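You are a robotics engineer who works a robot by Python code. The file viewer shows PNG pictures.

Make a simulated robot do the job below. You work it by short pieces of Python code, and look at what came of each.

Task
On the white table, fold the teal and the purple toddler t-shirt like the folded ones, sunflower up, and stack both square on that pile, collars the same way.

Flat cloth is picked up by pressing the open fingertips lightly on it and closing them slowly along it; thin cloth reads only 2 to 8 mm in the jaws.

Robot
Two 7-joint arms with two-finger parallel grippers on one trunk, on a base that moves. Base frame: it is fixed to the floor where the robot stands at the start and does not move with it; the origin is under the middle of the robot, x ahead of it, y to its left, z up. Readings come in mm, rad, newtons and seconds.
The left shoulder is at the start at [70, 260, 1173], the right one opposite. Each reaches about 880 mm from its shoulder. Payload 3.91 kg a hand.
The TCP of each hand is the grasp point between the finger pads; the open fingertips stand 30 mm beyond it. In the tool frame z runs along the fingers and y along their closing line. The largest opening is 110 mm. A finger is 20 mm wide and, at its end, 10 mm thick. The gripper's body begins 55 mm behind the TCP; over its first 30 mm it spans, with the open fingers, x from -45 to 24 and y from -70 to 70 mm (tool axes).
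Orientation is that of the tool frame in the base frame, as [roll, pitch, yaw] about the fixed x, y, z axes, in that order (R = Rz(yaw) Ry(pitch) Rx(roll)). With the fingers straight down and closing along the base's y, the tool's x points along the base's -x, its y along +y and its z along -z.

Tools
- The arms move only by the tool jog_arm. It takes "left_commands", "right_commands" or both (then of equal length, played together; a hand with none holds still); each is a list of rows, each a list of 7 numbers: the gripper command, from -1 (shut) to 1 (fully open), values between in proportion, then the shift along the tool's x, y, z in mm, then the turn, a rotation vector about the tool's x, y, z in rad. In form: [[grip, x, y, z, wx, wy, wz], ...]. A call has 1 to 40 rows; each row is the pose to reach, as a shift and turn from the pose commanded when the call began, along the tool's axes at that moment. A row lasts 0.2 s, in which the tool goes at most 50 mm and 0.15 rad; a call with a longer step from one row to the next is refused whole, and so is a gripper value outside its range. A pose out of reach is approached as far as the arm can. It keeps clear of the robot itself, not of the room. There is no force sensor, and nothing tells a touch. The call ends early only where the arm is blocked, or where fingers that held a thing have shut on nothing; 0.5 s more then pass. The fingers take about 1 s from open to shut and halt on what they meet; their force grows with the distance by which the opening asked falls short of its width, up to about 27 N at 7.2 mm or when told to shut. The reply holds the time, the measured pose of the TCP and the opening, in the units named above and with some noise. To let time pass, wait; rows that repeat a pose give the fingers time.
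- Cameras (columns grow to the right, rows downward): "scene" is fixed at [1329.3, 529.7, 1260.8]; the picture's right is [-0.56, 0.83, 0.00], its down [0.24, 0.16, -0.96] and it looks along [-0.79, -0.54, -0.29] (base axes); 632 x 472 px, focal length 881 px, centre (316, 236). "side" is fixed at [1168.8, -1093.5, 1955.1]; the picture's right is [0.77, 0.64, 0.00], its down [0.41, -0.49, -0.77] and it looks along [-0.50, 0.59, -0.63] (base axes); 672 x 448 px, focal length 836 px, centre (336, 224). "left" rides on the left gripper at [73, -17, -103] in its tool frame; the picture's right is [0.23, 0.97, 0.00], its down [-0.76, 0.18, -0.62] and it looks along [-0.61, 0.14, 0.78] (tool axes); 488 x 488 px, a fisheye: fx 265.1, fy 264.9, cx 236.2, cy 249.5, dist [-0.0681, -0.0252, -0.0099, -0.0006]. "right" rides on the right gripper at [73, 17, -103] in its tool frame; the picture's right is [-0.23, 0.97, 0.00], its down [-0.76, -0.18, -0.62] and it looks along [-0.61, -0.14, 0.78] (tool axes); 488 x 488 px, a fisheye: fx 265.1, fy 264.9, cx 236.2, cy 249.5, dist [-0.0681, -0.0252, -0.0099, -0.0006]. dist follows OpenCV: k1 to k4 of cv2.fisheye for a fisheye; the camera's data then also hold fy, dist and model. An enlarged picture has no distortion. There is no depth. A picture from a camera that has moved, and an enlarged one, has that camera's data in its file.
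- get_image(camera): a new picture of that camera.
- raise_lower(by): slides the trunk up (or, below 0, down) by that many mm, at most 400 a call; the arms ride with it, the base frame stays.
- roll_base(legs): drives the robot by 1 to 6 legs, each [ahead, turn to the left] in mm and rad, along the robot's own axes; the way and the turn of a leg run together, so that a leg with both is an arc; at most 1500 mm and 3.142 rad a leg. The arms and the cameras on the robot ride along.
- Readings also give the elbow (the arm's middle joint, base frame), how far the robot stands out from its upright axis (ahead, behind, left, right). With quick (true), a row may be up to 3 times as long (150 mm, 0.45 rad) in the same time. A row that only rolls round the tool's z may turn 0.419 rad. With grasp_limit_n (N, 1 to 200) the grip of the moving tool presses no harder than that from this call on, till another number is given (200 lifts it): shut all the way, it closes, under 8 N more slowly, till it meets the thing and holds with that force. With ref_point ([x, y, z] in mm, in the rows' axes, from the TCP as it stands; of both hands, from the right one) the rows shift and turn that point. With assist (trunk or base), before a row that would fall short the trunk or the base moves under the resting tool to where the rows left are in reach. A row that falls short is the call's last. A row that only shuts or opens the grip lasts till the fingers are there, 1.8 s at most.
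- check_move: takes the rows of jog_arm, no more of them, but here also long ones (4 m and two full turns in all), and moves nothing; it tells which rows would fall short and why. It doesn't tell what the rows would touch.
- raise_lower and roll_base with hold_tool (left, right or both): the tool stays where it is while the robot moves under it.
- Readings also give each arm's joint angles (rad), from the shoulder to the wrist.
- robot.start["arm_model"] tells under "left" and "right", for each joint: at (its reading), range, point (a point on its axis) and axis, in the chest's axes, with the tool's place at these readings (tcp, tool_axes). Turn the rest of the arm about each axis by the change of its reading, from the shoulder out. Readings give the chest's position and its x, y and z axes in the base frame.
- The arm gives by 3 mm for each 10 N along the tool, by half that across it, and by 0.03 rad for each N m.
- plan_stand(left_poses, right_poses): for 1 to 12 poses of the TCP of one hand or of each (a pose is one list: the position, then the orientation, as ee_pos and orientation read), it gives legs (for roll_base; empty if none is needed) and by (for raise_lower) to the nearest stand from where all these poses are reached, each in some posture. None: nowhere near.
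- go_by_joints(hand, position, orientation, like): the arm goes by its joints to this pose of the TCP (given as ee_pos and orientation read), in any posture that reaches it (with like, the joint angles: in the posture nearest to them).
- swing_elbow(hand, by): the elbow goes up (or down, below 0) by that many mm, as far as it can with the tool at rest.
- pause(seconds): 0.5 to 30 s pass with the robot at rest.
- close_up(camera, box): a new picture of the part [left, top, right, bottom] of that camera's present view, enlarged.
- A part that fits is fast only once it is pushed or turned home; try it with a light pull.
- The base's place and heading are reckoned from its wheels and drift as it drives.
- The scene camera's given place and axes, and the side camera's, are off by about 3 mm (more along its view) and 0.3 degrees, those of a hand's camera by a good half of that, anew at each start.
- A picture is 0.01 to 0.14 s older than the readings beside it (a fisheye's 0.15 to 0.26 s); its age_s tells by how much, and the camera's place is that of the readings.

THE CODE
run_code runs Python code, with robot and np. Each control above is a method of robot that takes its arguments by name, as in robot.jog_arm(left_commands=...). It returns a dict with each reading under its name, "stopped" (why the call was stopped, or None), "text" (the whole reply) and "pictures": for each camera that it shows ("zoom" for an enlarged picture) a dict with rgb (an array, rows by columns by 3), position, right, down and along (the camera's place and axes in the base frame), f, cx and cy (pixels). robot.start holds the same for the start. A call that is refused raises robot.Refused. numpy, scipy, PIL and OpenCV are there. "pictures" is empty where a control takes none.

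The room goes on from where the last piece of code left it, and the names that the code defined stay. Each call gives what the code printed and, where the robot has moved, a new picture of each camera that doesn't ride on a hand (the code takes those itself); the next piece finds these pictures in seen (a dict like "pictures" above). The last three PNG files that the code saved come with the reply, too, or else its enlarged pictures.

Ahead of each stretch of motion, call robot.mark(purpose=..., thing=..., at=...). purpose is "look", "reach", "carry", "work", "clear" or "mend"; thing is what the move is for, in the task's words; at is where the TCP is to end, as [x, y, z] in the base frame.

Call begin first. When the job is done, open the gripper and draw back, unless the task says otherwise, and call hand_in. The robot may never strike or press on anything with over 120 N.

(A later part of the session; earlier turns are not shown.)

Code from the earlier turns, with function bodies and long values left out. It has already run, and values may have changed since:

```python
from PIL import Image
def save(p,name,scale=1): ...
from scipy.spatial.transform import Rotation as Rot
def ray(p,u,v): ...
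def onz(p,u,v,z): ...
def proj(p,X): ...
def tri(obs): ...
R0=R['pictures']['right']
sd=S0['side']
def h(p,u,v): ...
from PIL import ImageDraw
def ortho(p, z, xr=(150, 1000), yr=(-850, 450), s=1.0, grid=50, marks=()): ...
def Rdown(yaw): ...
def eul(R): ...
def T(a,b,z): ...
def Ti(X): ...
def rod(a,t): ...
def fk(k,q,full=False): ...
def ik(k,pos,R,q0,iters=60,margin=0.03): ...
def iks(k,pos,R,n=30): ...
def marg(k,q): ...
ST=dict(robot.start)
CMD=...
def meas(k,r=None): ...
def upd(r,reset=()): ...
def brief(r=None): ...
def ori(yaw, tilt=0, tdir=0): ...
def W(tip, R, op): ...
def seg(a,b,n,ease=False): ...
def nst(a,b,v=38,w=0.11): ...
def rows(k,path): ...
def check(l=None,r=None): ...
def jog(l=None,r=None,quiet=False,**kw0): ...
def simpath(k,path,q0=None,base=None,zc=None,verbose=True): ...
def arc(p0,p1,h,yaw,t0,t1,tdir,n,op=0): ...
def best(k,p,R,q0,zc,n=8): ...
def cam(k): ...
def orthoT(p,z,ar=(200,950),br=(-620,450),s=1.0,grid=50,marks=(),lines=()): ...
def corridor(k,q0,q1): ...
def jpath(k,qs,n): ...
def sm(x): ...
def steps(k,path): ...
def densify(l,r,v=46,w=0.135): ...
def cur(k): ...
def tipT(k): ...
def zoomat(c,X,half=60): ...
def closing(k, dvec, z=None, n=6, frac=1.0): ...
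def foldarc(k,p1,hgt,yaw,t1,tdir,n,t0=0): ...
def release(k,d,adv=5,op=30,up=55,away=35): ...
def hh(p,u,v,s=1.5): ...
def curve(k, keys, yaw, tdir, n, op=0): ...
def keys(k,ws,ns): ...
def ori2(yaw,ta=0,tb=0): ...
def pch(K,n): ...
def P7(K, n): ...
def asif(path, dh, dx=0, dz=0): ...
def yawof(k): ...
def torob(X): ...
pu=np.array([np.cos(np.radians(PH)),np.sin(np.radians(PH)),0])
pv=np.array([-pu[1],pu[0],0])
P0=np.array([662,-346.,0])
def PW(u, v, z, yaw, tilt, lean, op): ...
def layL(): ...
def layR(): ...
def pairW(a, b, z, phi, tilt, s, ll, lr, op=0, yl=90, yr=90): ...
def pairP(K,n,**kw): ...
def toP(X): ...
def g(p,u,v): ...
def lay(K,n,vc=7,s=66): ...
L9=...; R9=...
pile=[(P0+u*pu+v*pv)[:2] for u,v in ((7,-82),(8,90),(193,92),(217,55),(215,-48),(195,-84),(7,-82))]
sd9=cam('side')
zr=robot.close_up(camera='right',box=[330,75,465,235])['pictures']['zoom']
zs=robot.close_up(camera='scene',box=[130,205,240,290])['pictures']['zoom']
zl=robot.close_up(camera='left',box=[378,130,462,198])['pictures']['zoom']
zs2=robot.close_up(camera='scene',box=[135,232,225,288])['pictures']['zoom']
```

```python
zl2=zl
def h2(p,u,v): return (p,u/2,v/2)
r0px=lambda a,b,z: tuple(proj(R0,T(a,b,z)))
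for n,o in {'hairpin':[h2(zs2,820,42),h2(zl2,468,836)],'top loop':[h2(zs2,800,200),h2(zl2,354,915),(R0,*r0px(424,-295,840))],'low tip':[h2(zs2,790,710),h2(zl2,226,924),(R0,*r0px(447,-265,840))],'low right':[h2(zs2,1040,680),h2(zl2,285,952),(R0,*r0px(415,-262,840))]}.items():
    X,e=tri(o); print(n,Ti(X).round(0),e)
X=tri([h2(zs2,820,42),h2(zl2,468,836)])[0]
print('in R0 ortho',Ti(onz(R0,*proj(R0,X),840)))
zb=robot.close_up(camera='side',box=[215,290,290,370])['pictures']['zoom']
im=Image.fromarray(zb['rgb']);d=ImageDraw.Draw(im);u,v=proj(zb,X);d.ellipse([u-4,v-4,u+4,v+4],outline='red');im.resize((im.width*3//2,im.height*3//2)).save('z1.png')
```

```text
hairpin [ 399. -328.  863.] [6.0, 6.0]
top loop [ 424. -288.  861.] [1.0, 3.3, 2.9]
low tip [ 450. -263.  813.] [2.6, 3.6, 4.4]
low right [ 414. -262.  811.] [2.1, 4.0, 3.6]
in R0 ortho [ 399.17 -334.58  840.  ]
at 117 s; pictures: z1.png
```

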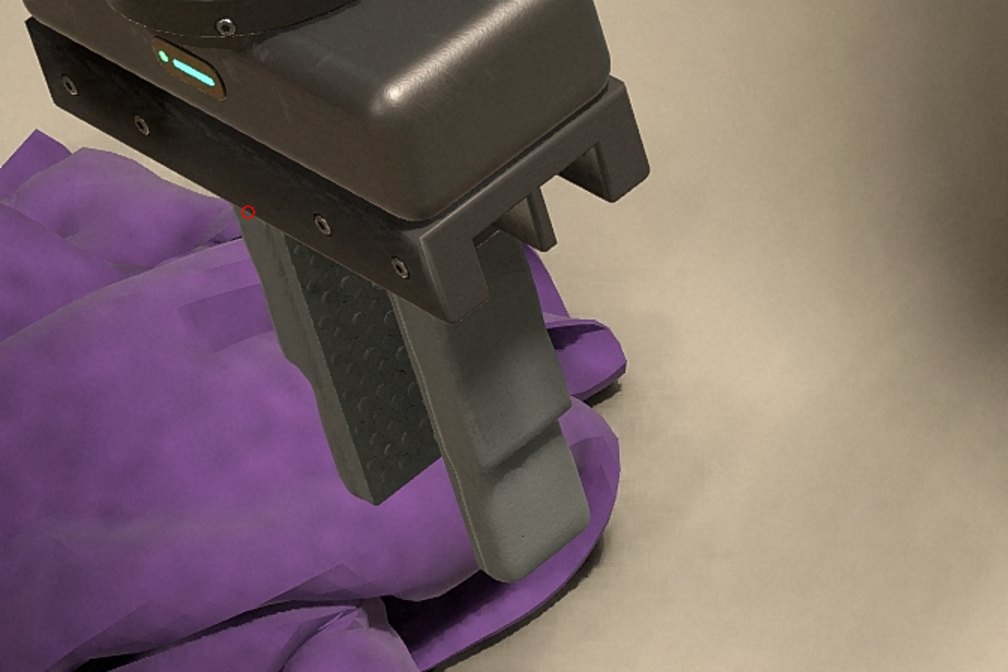

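```python
def state7(k):
    R=CMD[k][1]; z=Ti(R[:,2]); t=np.degrees(np.arccos(-z[2])); hn=max(np.hypot(z[0],z[1]),1e-9); ta,tb=t*z[0]/hn,t*z[1]/hn
    R0_=ori2(0,ta,tb); M=R0_.T@R; yaw=-np.degrees(np.arctan2(M[1,0],M[0,0]))
    return [*tipT(k),yaw,ta,tb,CMD[k][2]]
sl,sr=state7('left'),state7('right'); print(np.round(sl),np.round(sr)); print(steps('right',P7([sr,sr],1)))
KR=[sr,(500,-330,965,94,3,0,50),(424,-304,900,90,0,0,60),(424,-304,838,90,0,0,60)]
KLm=[sl,(600,-130,1030,130,15,-12,45),(580,-60,1050,170,22,-22,60),(570,0,1060,200,25,-30,70)]
pr=P7(KR,14); pl=P7(KLm,14)
up=P7([(424,-304,838,90,0,0,0),(430,-300,950,90,0,5,0),(440,-290,1080,90,8,25,0),(450,-275,1230,90,25,48,0),(460,-260,1390,90,45,68,0)],16)
o=simpath('right',pr+up); print([round(float(x[3]),2) for x in o]); simpath('left',pl)
check(pl+[pl[-1]]*len(up),pr+up)
```

```text
[ 621. -200. 1010.   97.   11.   -8.   28.] [ 628. -401. 1010.   99.   11.    5.   28.]
[[0. 0.]]
right max err 0.2 mm 0.001 rad, min margin 0.16 bad [] q0 [ 1.68  0.29 -1.73  1.42 -1.3   0.08  0.46] qend [ 1.83  1.   -1.33  2.17 -0.3   0.44  1.33]
[0.16, 0.16, 0.17, 0.19, 0.21, 0.24, 0.26, 0.28, 0.3, 0.32, 0.34, 0.36, 0.37, 0.38, 0.36, 0.35, 0.34, 0.35, 0.37, 0.39, 0.37, 0.37, 0.36, 0.35, 0.35, 0.34, 0.34, 0.34, 0.34, 0.34]
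left max err 82.2 mm 0.136 rad, min margin 0.03 bad [8, 9, 10, 11, 12, 13] q0 [ 1.9   0.15 -1.96  1.88 -1.17 -0.04 -0.64] qend [ 2.26  0.48 -2.54  2.48 -0.56 -0.55  0.94]
left hand would fall short: row 9, 10, 11, 12, 13, 14, 15, 16, 17, 18, 19, 20, 21, 22, 23, 24, 25, 26, 27, 28, 29, 30 (row 9: joint 3, 4 at its end (1 is at the shoulder); short by 14.0 mm and 0.105 rad; the last pose is in reach with the trunk moved by -300.0 mm; with assist the robot looks for a place from which the rows are in reach)
at 117 s; pictures: scene, side
```

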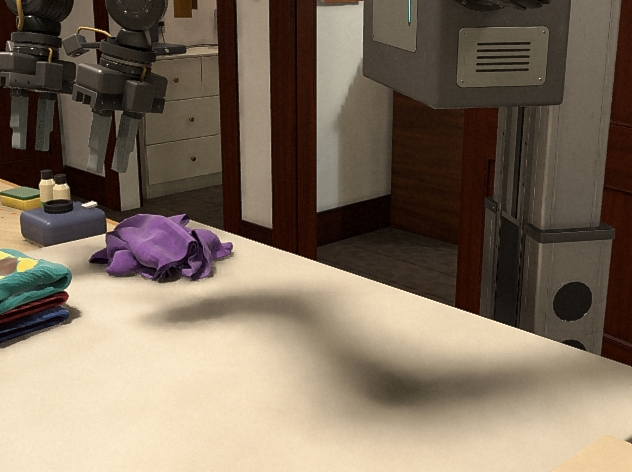

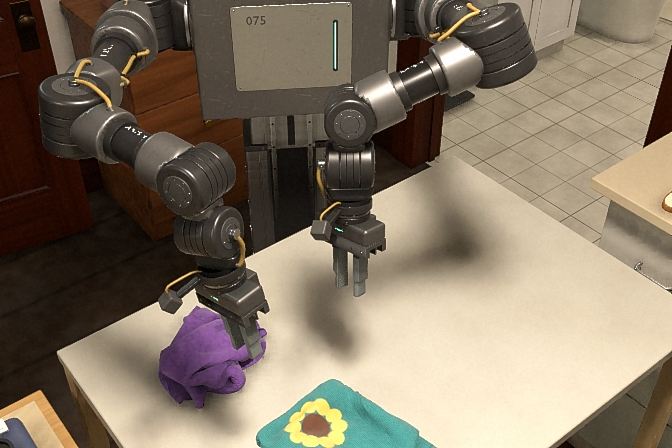

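```python
KLm=[sl,(660,-140,1020,150,3,-14,45),(690,-80,1020,205,-10,-24,70),(700,-50,1020,238,-18,-30,90)]
KR=[sr,(500,-330,965,94,3,0,50),(424,-304,900,90,0,0,60),(424,-304,838,90,0,0,60)]
pl,pr=densify(P7(KLm,22),P7(KR,22))
if 'every row' in check(pl,pr):
    robot.mark(purpose='reach',thing='purple t-shirt',at=[float(x) for x in pr[-1][0]])
    jog(pl,pr)
    z=robot.close_up(camera='scene',box=[110,190,250,295])['pictures']['zoom']; save(z,'z1.png',1.5)
    w=cur('right'); jog(r=seg(w,(w[0],w[1],0.),3)+[(w[0],w[1],0.)])
    z=robot.close_up(camera='scene',box=[110,190,250,295])['pictures']['zoom']; save(z,'z2.png',1.5)
```

```text
every row is in reach
t=123.2 stopped=None
 left tip(T)=[ 700.2  -49.3 1020. ] err=[0.4 0.7 0. ] open=90.1 q=[ 1.6   0.92 -1.65  1.8  -1.01  0.37  0.97]
 right tip(T)=[ 423.6 -304.4  837.9] err=[-0.5 -0.4 -0.1] open=59.7 q=[ 1.48  0.3  -2.02  1.93 -1.14 -0.24  1.04]
 base [140.0, 1.4, -0.762] chest [140.0, -0.4, 1280.0]
t=125.7 stopped=None
 left tip(T)=[ 699.9  -49.6 1020.2] err=[-0.   0.4  0.2] open=90.1 q=[ 1.6   0.92 -1.65  1.8  -1.01  0.37  0.97]
 right tip(T)=[ 423.9 -303.9  837.6] err=[-0.   0.  -0.4] open=5.2 q=[ 1.48  0.3  -2.02  1.93 -1.14 -0.24  1.04]
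 base [140.0, 1.4, -0.762] chest [139.8, -0.6, 1279.9]
at 126 s; pictures: scene, side, z1.png, z2.png
```

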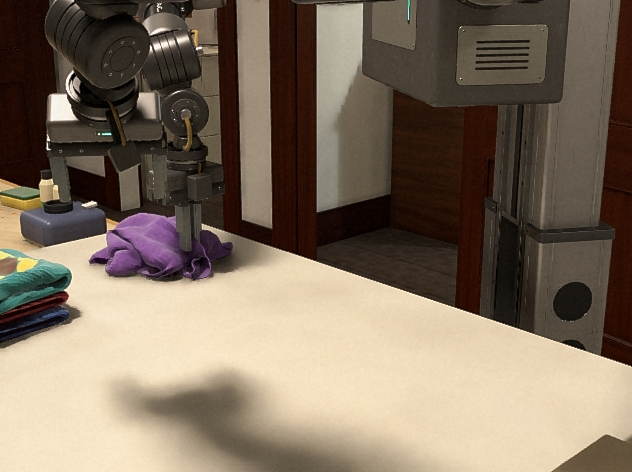

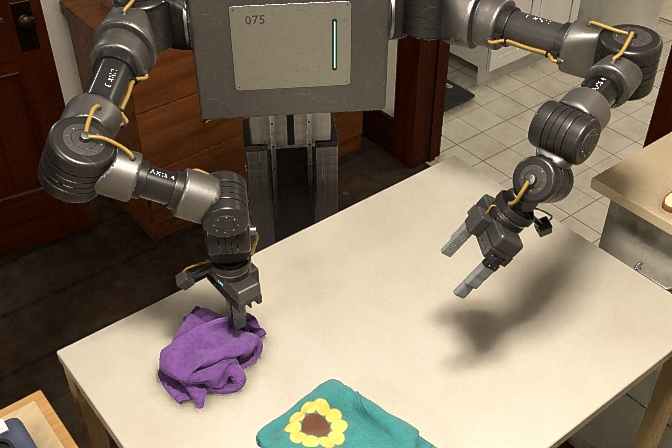

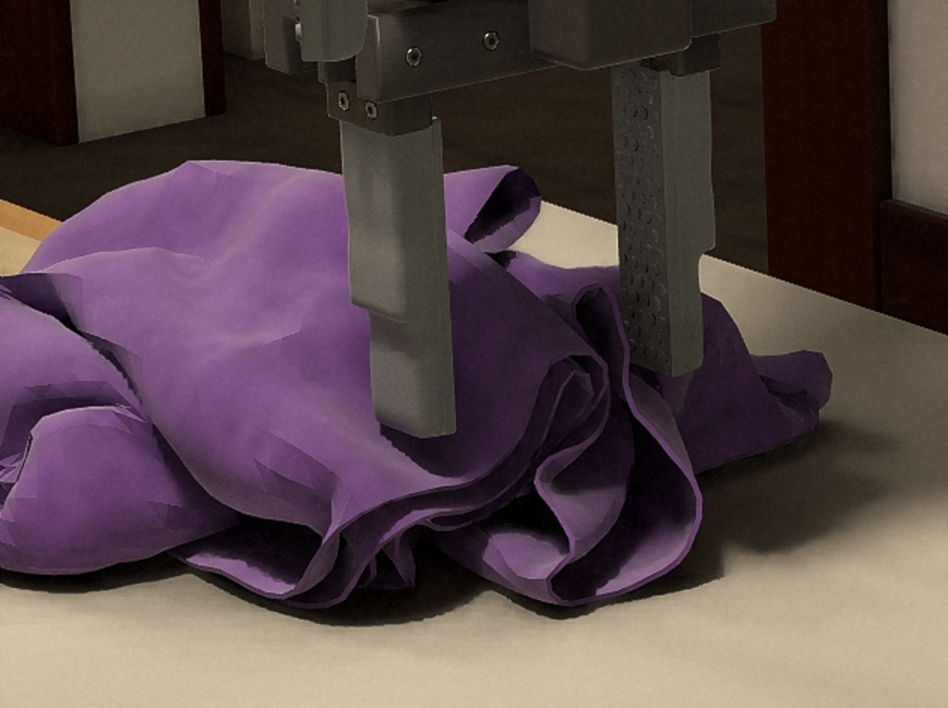

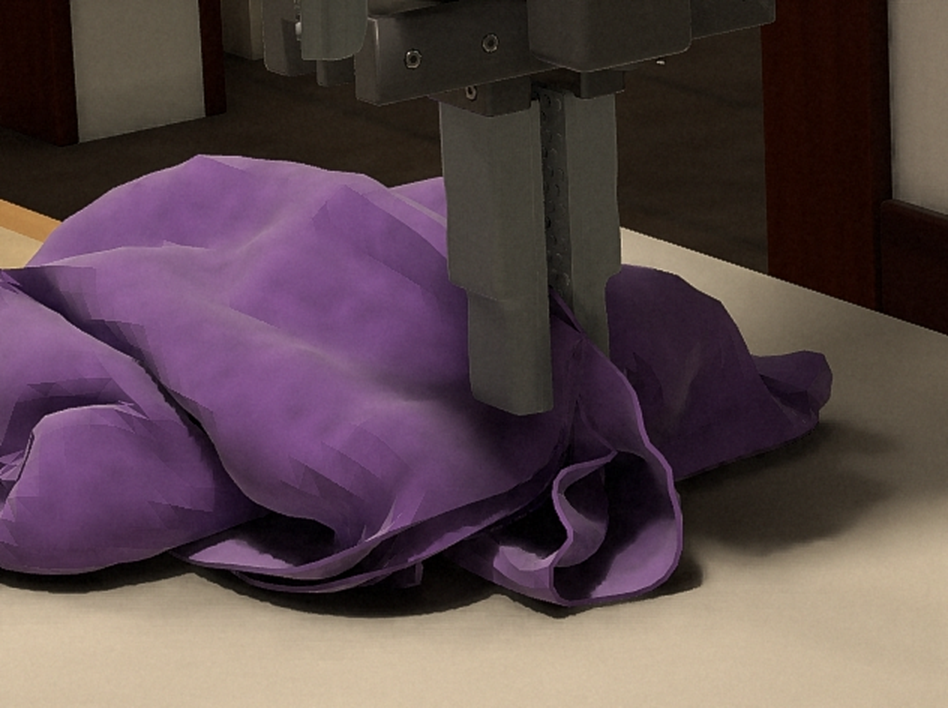

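```python
print('door frame',Ti(onz(sd,430,165,0)),'elbow',Ti(np.array(ST['left_elbow'])),ST['stands out'])
up=P7([(424,-304,838,90,0,0,0),(430,-300,950,90,0,5,0),(445,-290,1080,90,10,24,0),(460,-280,1230,90,30,44,0),(475,-265,1370,90,52,60,0)],18)
_,pr=densify(None,up)
if 'every row' in check(r=pr):
    robot.mark(purpose='work',thing='purple t-shirt',at=[float(x) for x in T(580,-50,1370)])
    jog(r=pr)
    r=robot.roll_base(legs=[[0,0.55]]); upd(r,('left','right')); brief()
    CMD['right'][2]=0.
    save(cam('left'),'l.png',1.8)
```

```text
door frame [-569.17 1177.97   -0.  ] elbow [ 696.73  319.85 1284.  ] [580.0, 280.0, 620.0, 410.0]
every row is in reach
t=129.9 stopped=None
 left tip(T)=[ 699.8  -49.6 1020.2] err=[-0.1  0.4  0.2] open=90.1 q=[ 1.61  0.92 -1.68  1.8  -0.99  0.37  0.97]
 right tip(T)=[ 474.7 -265.1 1370. ] err=[-0.3 -0.1  0.1] open=5.2 q=[ 1.8   0.99 -1.28  2.23 -0.41  0.27  1.21]
 base [140.0, 1.4, -0.762] chest [139.6, -0.6, 1280.2]
t=132.2 stopped=None
 left tip(T)=[ 658.5  255.  1020.2] err=[0. 0. 0.] open=90.1 q=[ 1.61  0.92 -1.67  1.8  -1.    0.38  0.97]
 right tip(T)=[ 578.   -46.5 1369.7] err=[0. 0. 0.] open=5.2 q=[ 1.79  1.   -1.28  2.23 -0.41  0.26  1.21]
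 base [137.5, 2.2, -0.216] chest [139.9, 0.0, 1280.2]
at 132 s; pictures: scene, side, l.png
```

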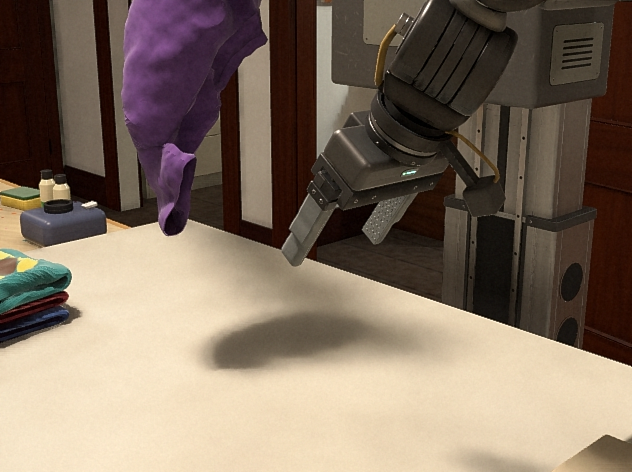

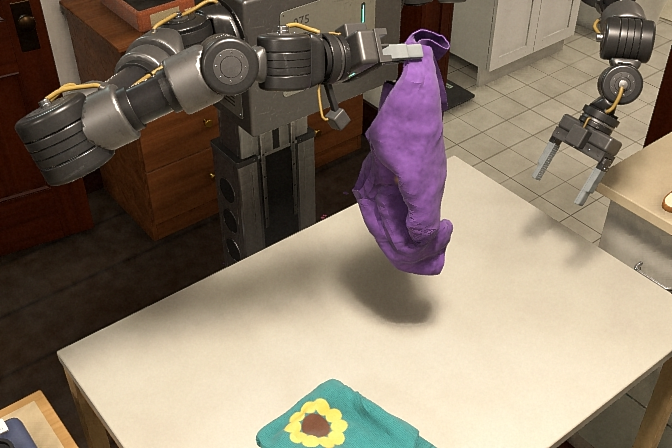

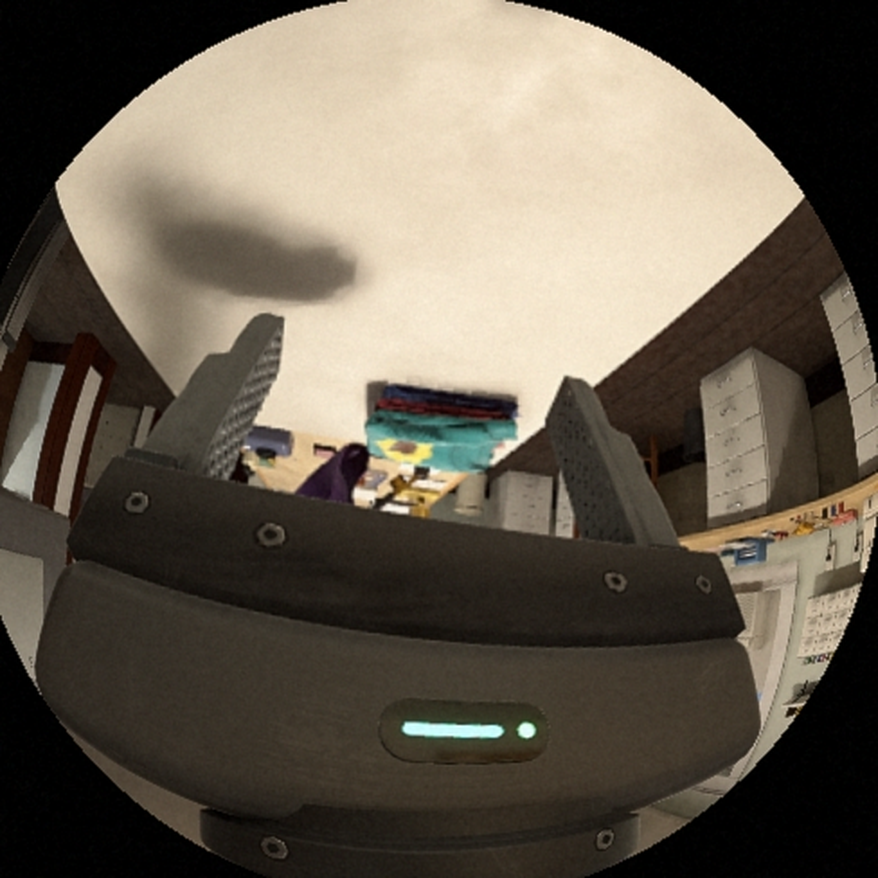

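```python
za=robot.close_up(camera='scene',box=[30,0,360,246])['pictures']['zoom']; save(za,'z1.png',1.8)
zb=robot.close_up(camera='side',box=[305,145,505,280])['pictures']['zoom']; save(zb,'z2.png',1.6)
zc_=robot.close_up(camera='side',box=[305,20,505,155])['pictures']['zoom']; save(zc_,'z3.png',1.6)
```

```text
at 136 s; pictures: z1.png, z2.png, z3.png
```

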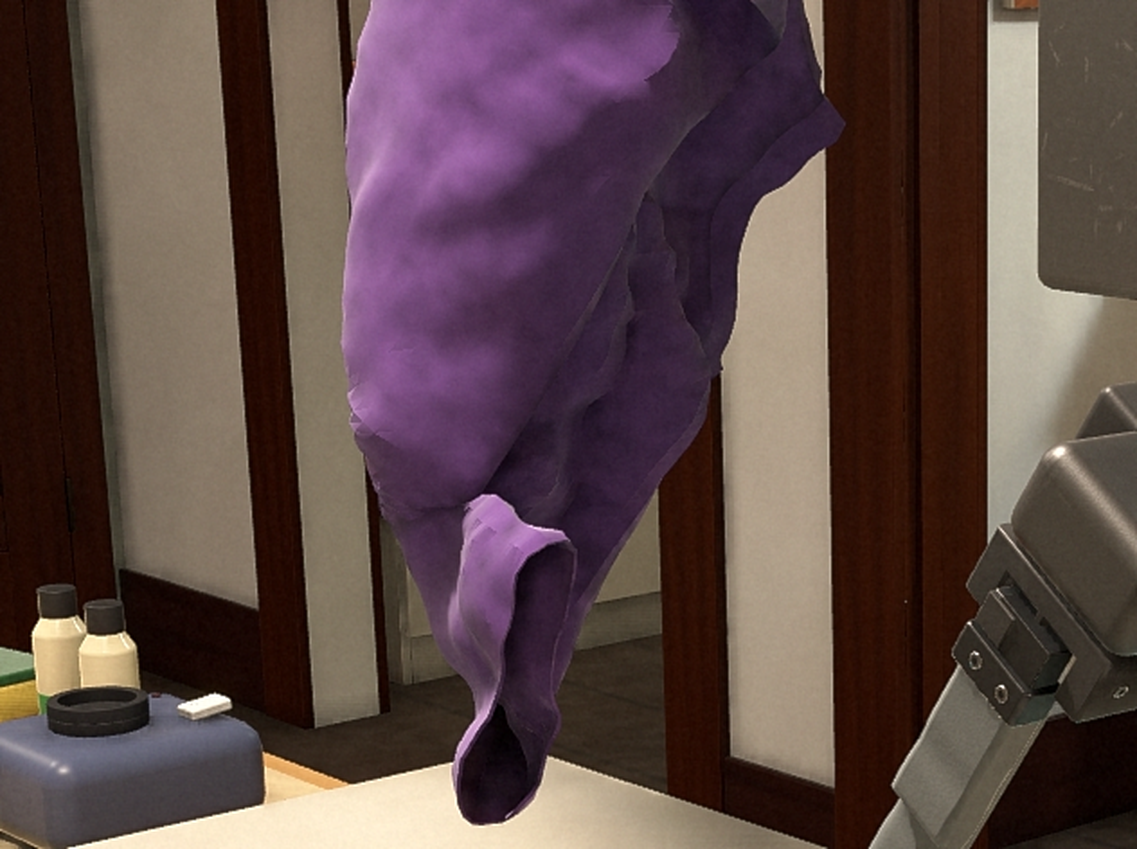

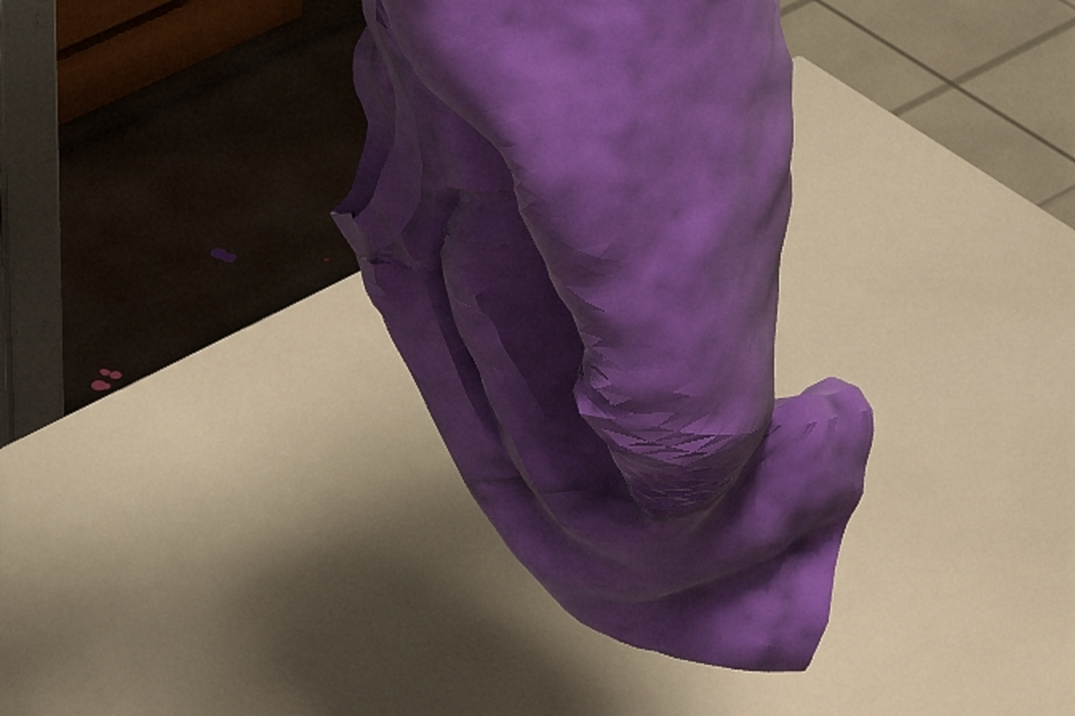

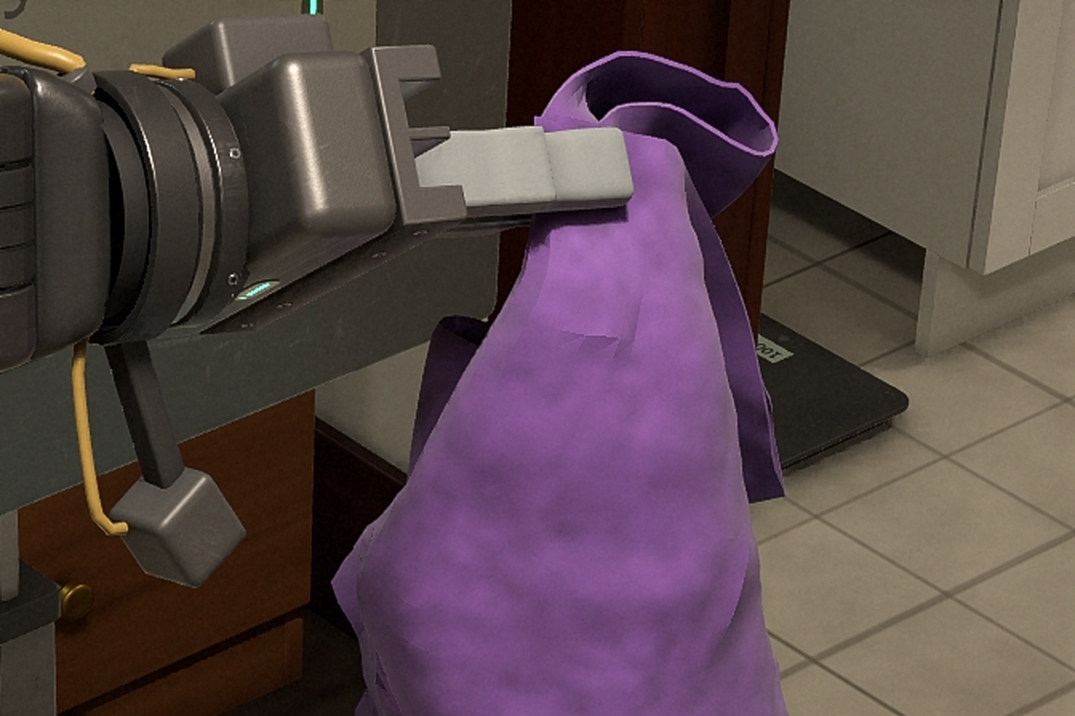

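```python
def epi(pa,uv,pb,pts):
    # point on the ray of pa that falls nearest the polyline pts in pb
    o,d=ray(pa,*uv); ts=np.linspace(200,2500,4601); X=o+ts[:,None]*d; UV=proj(pb,X)
    Q=np.concatenate([np.linspace(a,b,60) for a,b in zip(pts[:-1],pts[1:])])
    D=np.linalg.norm(UV[:,None]-Q[None],axis=2).min(1); i=D.argmin(); return X[i],D[i]
edge_side=np.array([(335,212),(362,262),(380,310),(430,410),(480,505),(530,570),(580,620),(680,655),(805,668)])/1.6
for uv in ((720,370),(700,425),(660,485),(610,570),(575,650),(555,750),(485,822)):
    X,e=epi(za,np.array(uv)/1.8,zb,edge_side); print(uv,Ti(X).round(0),round(e,1),(proj(zb,X)*1.6).round(0))
print('cuff low',Ti(tri([(za,485/1.8,822/1.8),(zb,805/1.6,668/1.6)])[0]),'cuff up',Ti(tri([(za,490/1.8,497/1.8),(zb,830/1.6,378/1.6)])[0]))
save(cam('right'),'r.png',1.8)
```

```text
(720, 370) [ 496.  -74. 1099.] 1.0 [334. 210.]
(700, 425) [ 509.  -70. 1080.] 0.5 [366. 270.]
(660, 485) [ 527.  -71. 1061.] 0.4 [398. 347.]
(610, 570) [ 552.  -69. 1033.] 0.5 [450. 448.]
(575, 650) [ 573.  -64. 1008.] 0.4 [501. 532.]
(555, 750) [594. -49. 979.] 0.4 [574. 615.]
(485, 822) [653.  -6. 974.] 0.3 [791. 666.]
cuff low [655.91  -3.05 974.51] cuff up [ 648.64    2.18 1084.22]
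at 136 s; pictures: r.png
```

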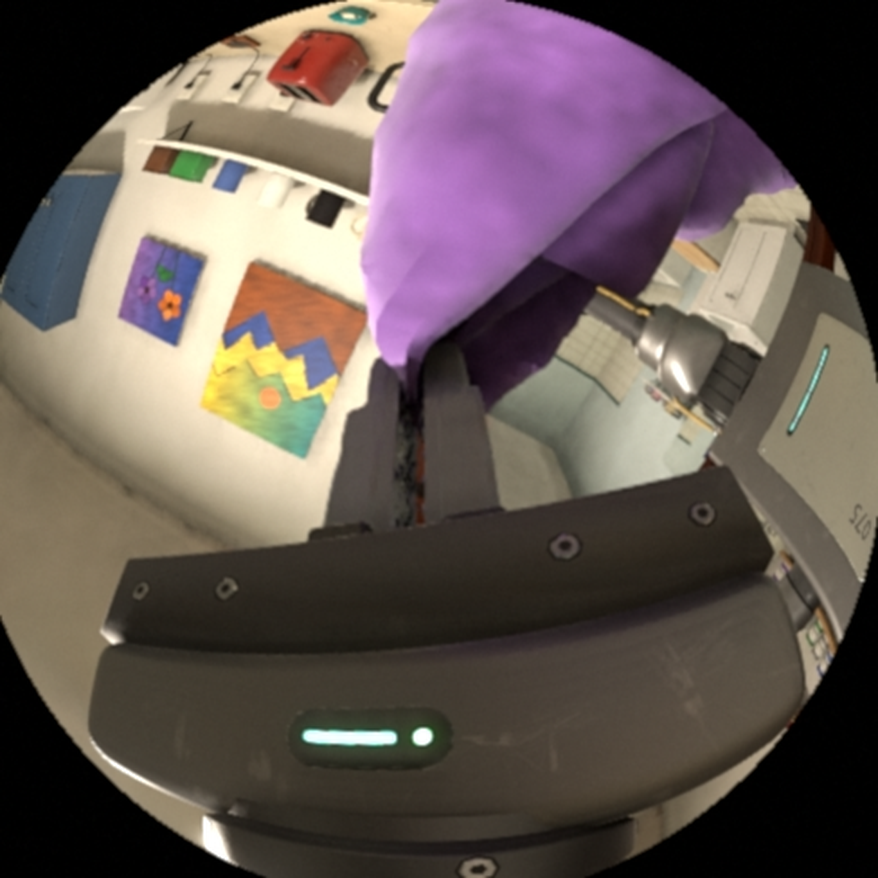

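```python
def H(a,b,z,hd,tilt,op,roll=0): return W((a,b,z),ori(hd+roll,tilt,hd),op)
def PH_(K,n): return [H(*v) for v in pch(K,n)]
R0c=CMD['right'][1]; tr=tipT('right')
endr=W((620,-20,1370),Rot.from_euler('z',np.radians(-50)).as_matrix()@R0c,0)
pr=seg(cur('right'),endr,18,True)
sp=np.array([620,-20,1020])+Rot.from_euler('z',np.radians(-50)).apply([-14,-20,0]); print(sp)
fd=np.array([np.cos(np.radians(-48)),np.sin(np.radians(-48)),0])
endl=H(*(sp-110*fd-[0,0,15]),-48,100,80); grl=H(*(sp+25*fd),-48,100,80)
pl=seg(cur('left'),endl,18,True)
o=simpath('left',pl+[grl]); print([round(float(x[3]),2) for x in o]); simpath('right',pr)
pl,pr=densify(pl,pr)
if 'every row' in check(pl+[grl],pr+pr[-1:]):
    robot.mark(purpose='reach',thing='purple t-shirt',at=[float(x) for x in grl[0]])
    jog(pl,pr)
```

```text
[ 595.68  -22.13 1020.  ]
left max err 0.0 mm 0.000 rad, min margin 0.21 bad [] q0 [ 1.58  0.94 -1.66  1.83 -0.95  0.35  1.  ] qend [ 0.52  0.4  -1.46  1.97  0.63 -0.21  0.42]
[0.52, 0.57, 0.58, 0.53, 0.47, 0.41, 0.36, 0.31, 0.27, 0.24, 0.22, 0.21, 0.21, 0.22, 0.23, 0.25, 0.27, 0.29, 0.54]
right max err 4.6 mm 0.006 rad, min margin 0.03 bad [12, 13, 14, 15, 16, 17] q0 [ 1.8   1.   -1.28  2.24 -0.42  0.24  1.22] qend [ 2.94  0.2  -2.48  2.48 -0.21 -0.78  2.32]
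every row is in reach
t=140.0 stopped=None
 left tip(T)=[ 522.1   59.1 1004.6] err=[-0.1 -0.6 -0.4] open=81.1 q=[ 0.35  0.7  -1.59  2.23  0.77 -0.03  0.27]
 right tip(T)=[ 619.8  -21.6 1370.6] err=[-0.6 -1.4  0.5] open=5.2 q=[ 2.86  0.27 -2.29  2.51 -0.48 -0.8   2.44]
 base [137.5, 2.2, -0.216] chest [139.8, -1.0, 1280.3]
at 140 s; pictures: scene, side
```

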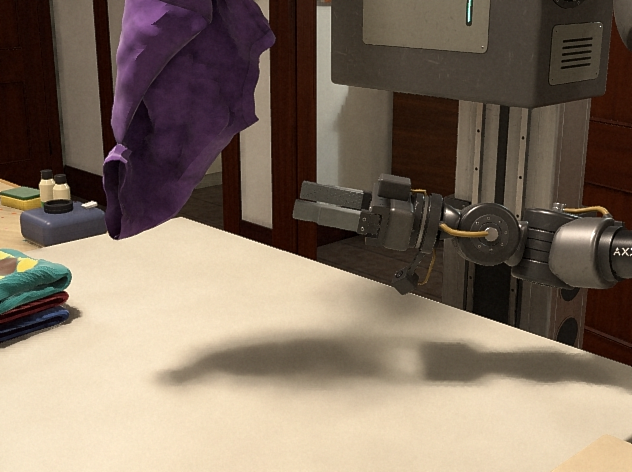

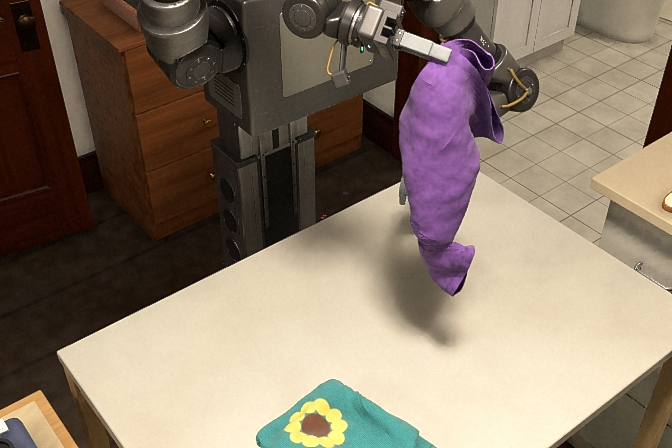

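```python
za=robot.close_up(camera='scene',box=[30,0,360,246])['pictures']['zoom']; save(za,'z1.png',1.8)
La=cam('left'); save(La,'l.png',2); print(La['position'],Ti(np.array(ST['left_elbow'])))
zl=robot.close_up(camera='left',box=[130,130,370,310])['pictures']['zoom']; save(zl,'z2.png',2)
```

```text
[449.   45.1 910.5] [316.32 507.86 990.  ]
at 145 s; pictures: z1.png, l.png, z2.png
```

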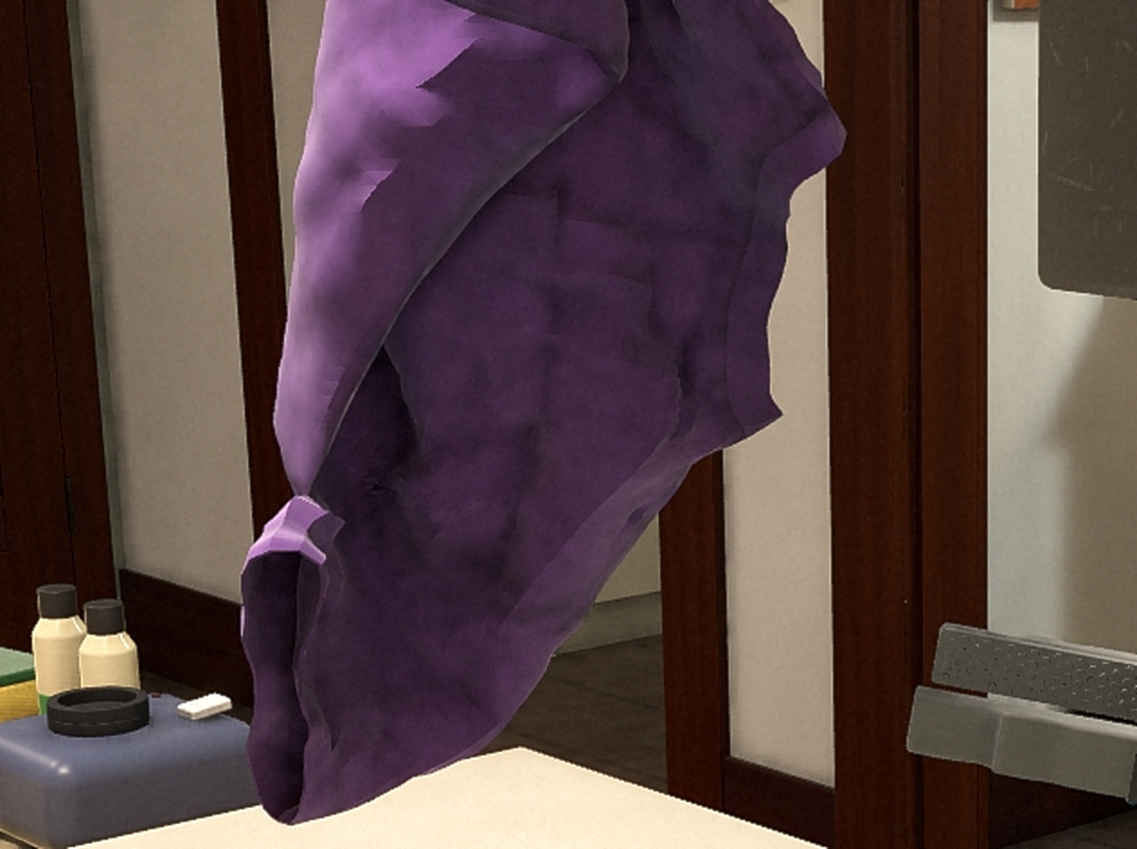

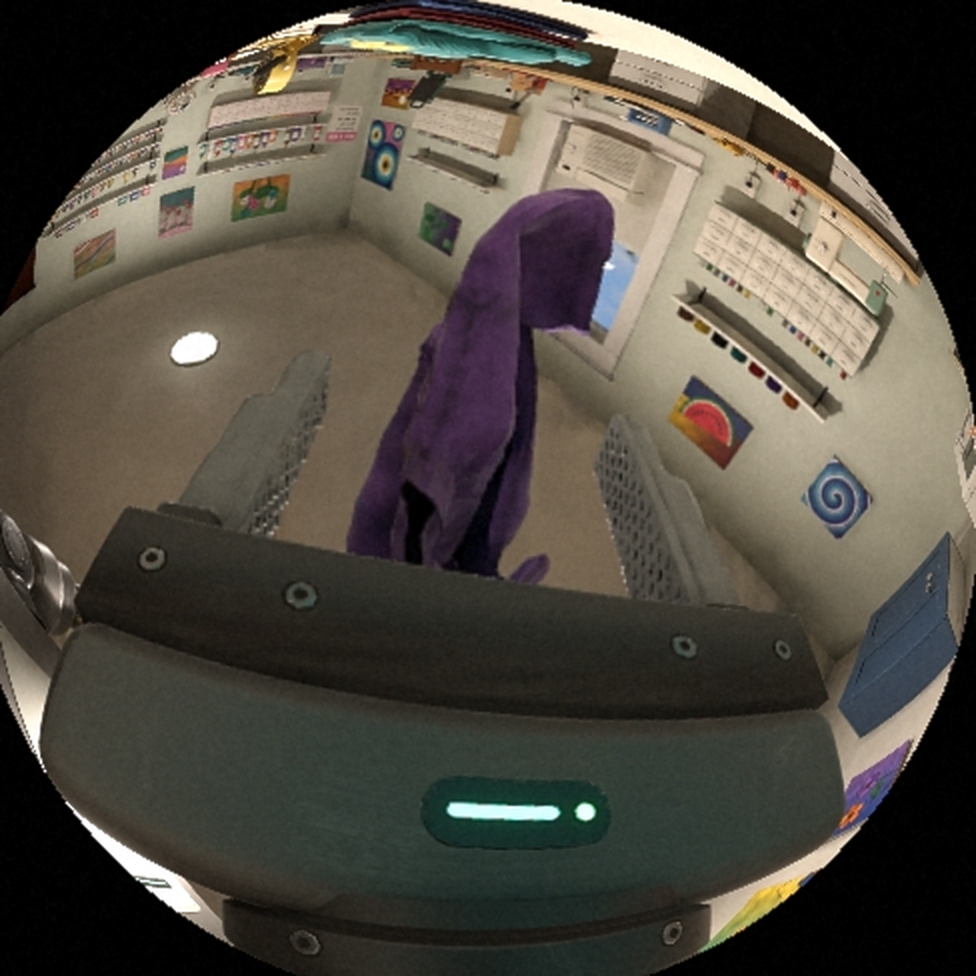

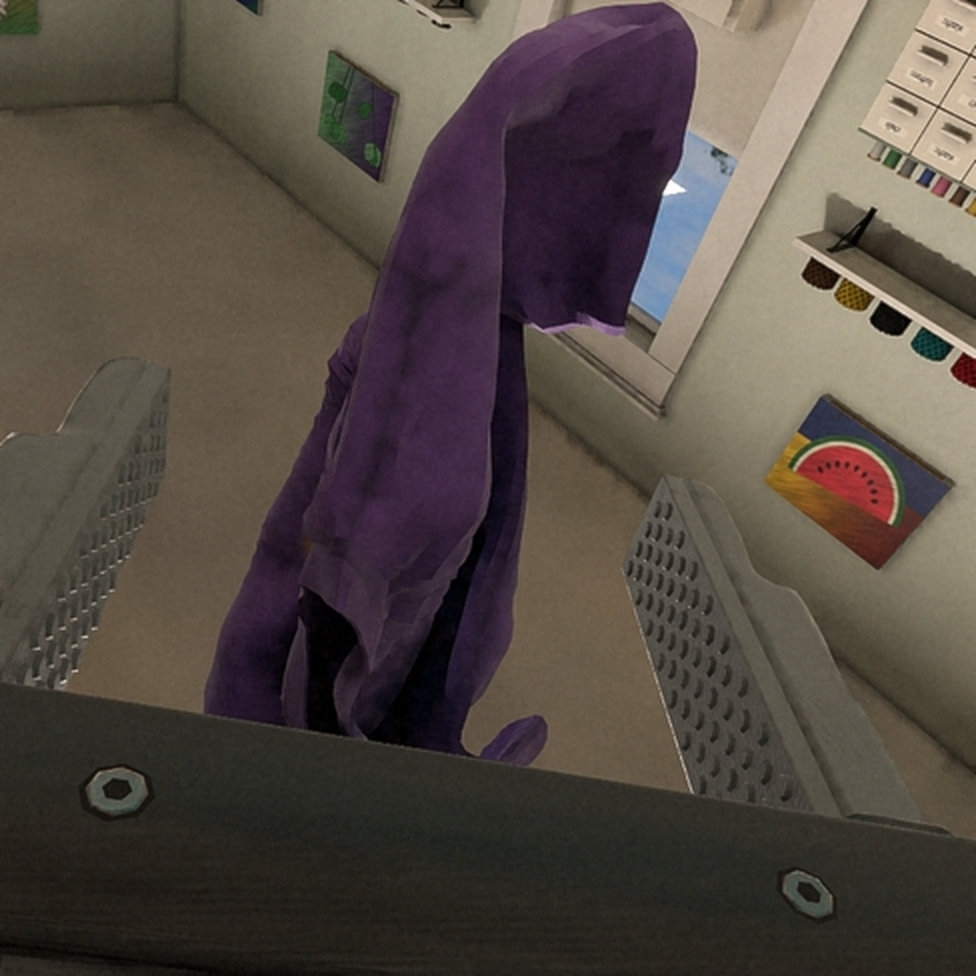

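```python
za=robot.close_up(camera='scene',box=[30,0,360,246])['pictures']['zoom']
zl=robot.close_up(camera='left',box=[130,130,370,310])['pictures']['zoom']
seam=np.array([(345,580),(365,500),(400,380),(440,270),(475,170),(520,70),(600,15)])/2
ims=Image.fromarray(za['rgb']).resize((1137,849)); d=ImageDraw.Draw(ims)
for uv in ((780,414),(700,458),(660,512),(610,578),(555,655),(500,730),(420,775)):
    X,e=epi(za,np.array(uv)/1.8,zl,seam); print(uv,Ti(X).round(0),round(e,1),(proj(zl,X)*2).round(0)); d.ellipse([uv[0]-3,uv[1]-3,uv[0]+3,uv[1]+3],outline='red')
ims.save('z1.png'); save(zl,'z2.png',2)
```

```text
(780, 414) [ 547.   21. 1099.] 23.5 [327. 623.]
(700, 458) [ 568.    5. 1085.] 0.3 [359. 528.]
(660, 512) [ 579.   -4. 1067.] 0.3 [379. 451.]
(610, 578) [ 593.  -15. 1045.] 0.2 [408. 356.]
(555, 655) [ 609.  -25. 1019.] 0.3 [449. 243.]
(500, 730) [626. -35. 994.] 0.4 [494. 130.]
(420, 775) [651. -47. 981.] 0.3 [541.  55.]
at 145 s; pictures: z1.png, z2.png
```

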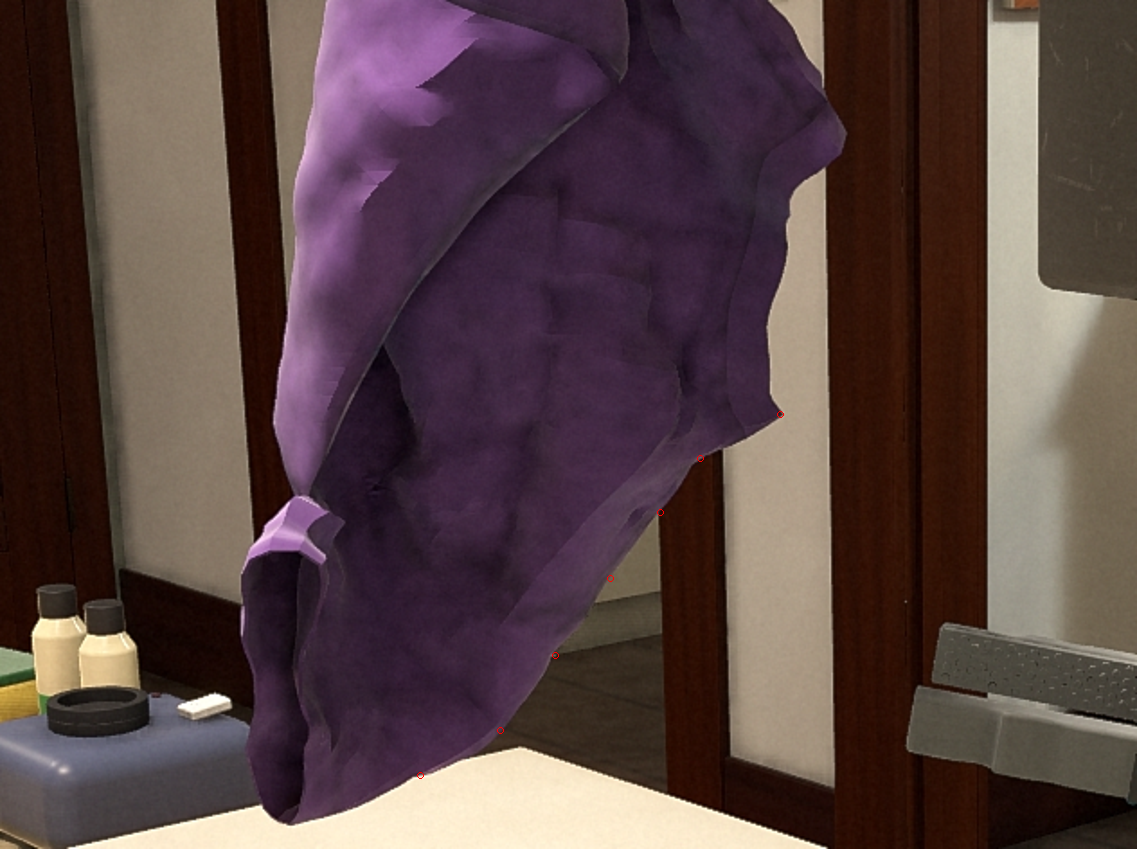

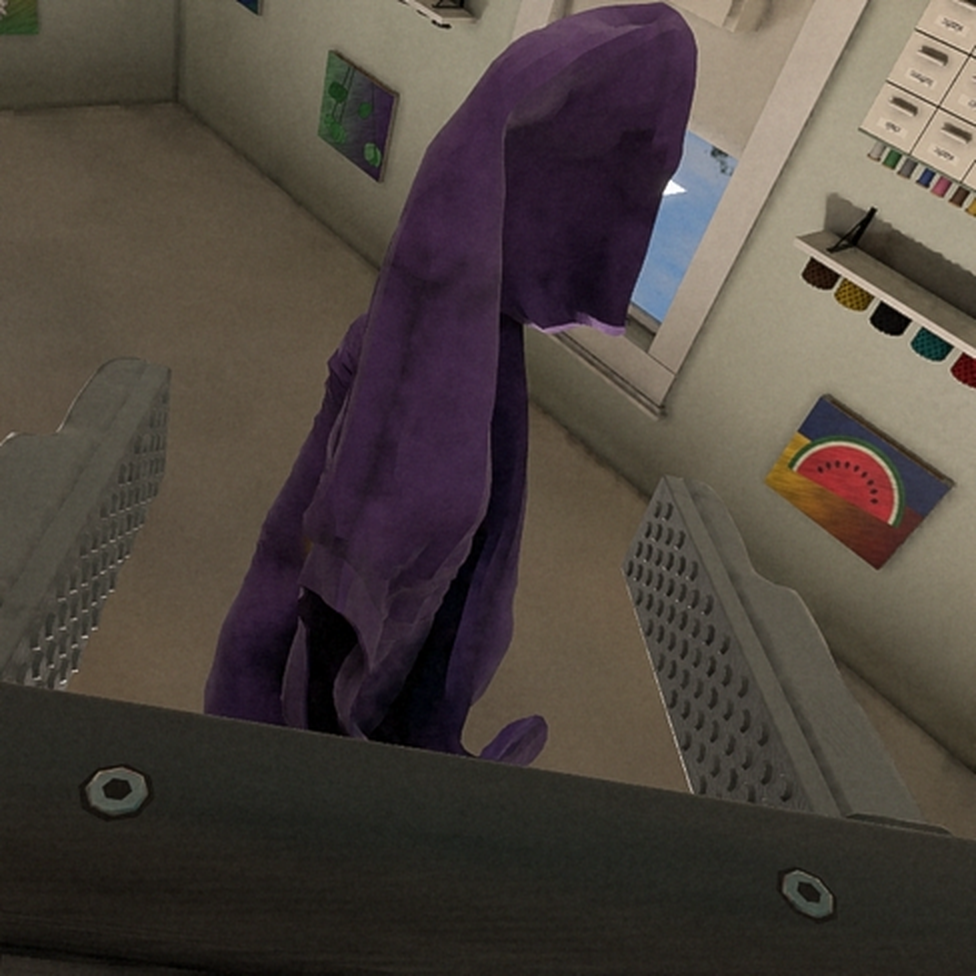

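```python
def fdir(hd,tilt): return np.array([np.cos(np.radians(hd))*np.sin(np.radians(tilt)),np.sin(np.radians(hd))*np.sin(np.radians(tilt)),-np.cos(np.radians(tilt))])
sp=np.array([606,-22,1024.]); f=fdir(-41,105)
pl=keys('left',[H(*(sp-35*f),-41,105,80),H(*(sp+27*f),-41,105,80),H(*(sp+27*f),-41,105,0),H(*(sp+27*f),-41,105,0)],[4,4,4,1])
if 'every row' in check(pl):
    jog(pl)
    za=robot.close_up(camera='scene',box=[30,0,360,246])['pictures']['zoom']; save(za,'z1.png',1.6); save(cam('left'),'l.png',1.6)
```

```text
every row is in reach
t=158.0 stopped=None
 left tip(T)=[ 625.7  -39.6 1030.4] err=[-0.1 -0.5 -0.6] open=2.9 q=[ 0.48  0.33 -1.46  1.92  0.78 -0.15  0.31]
 right tip(T)=[ 620.1  -21.2 1370.4] err=[-0.2 -1.1  0.3] open=5.2 q=[ 2.86  0.27 -2.29  2.51 -0.48 -0.8   2.44]
 base [137.5, 2.2, -0.216] chest [139.7, -0.6, 1280.2]
at 158 s; pictures: scene, side, z1.png, l.png
```

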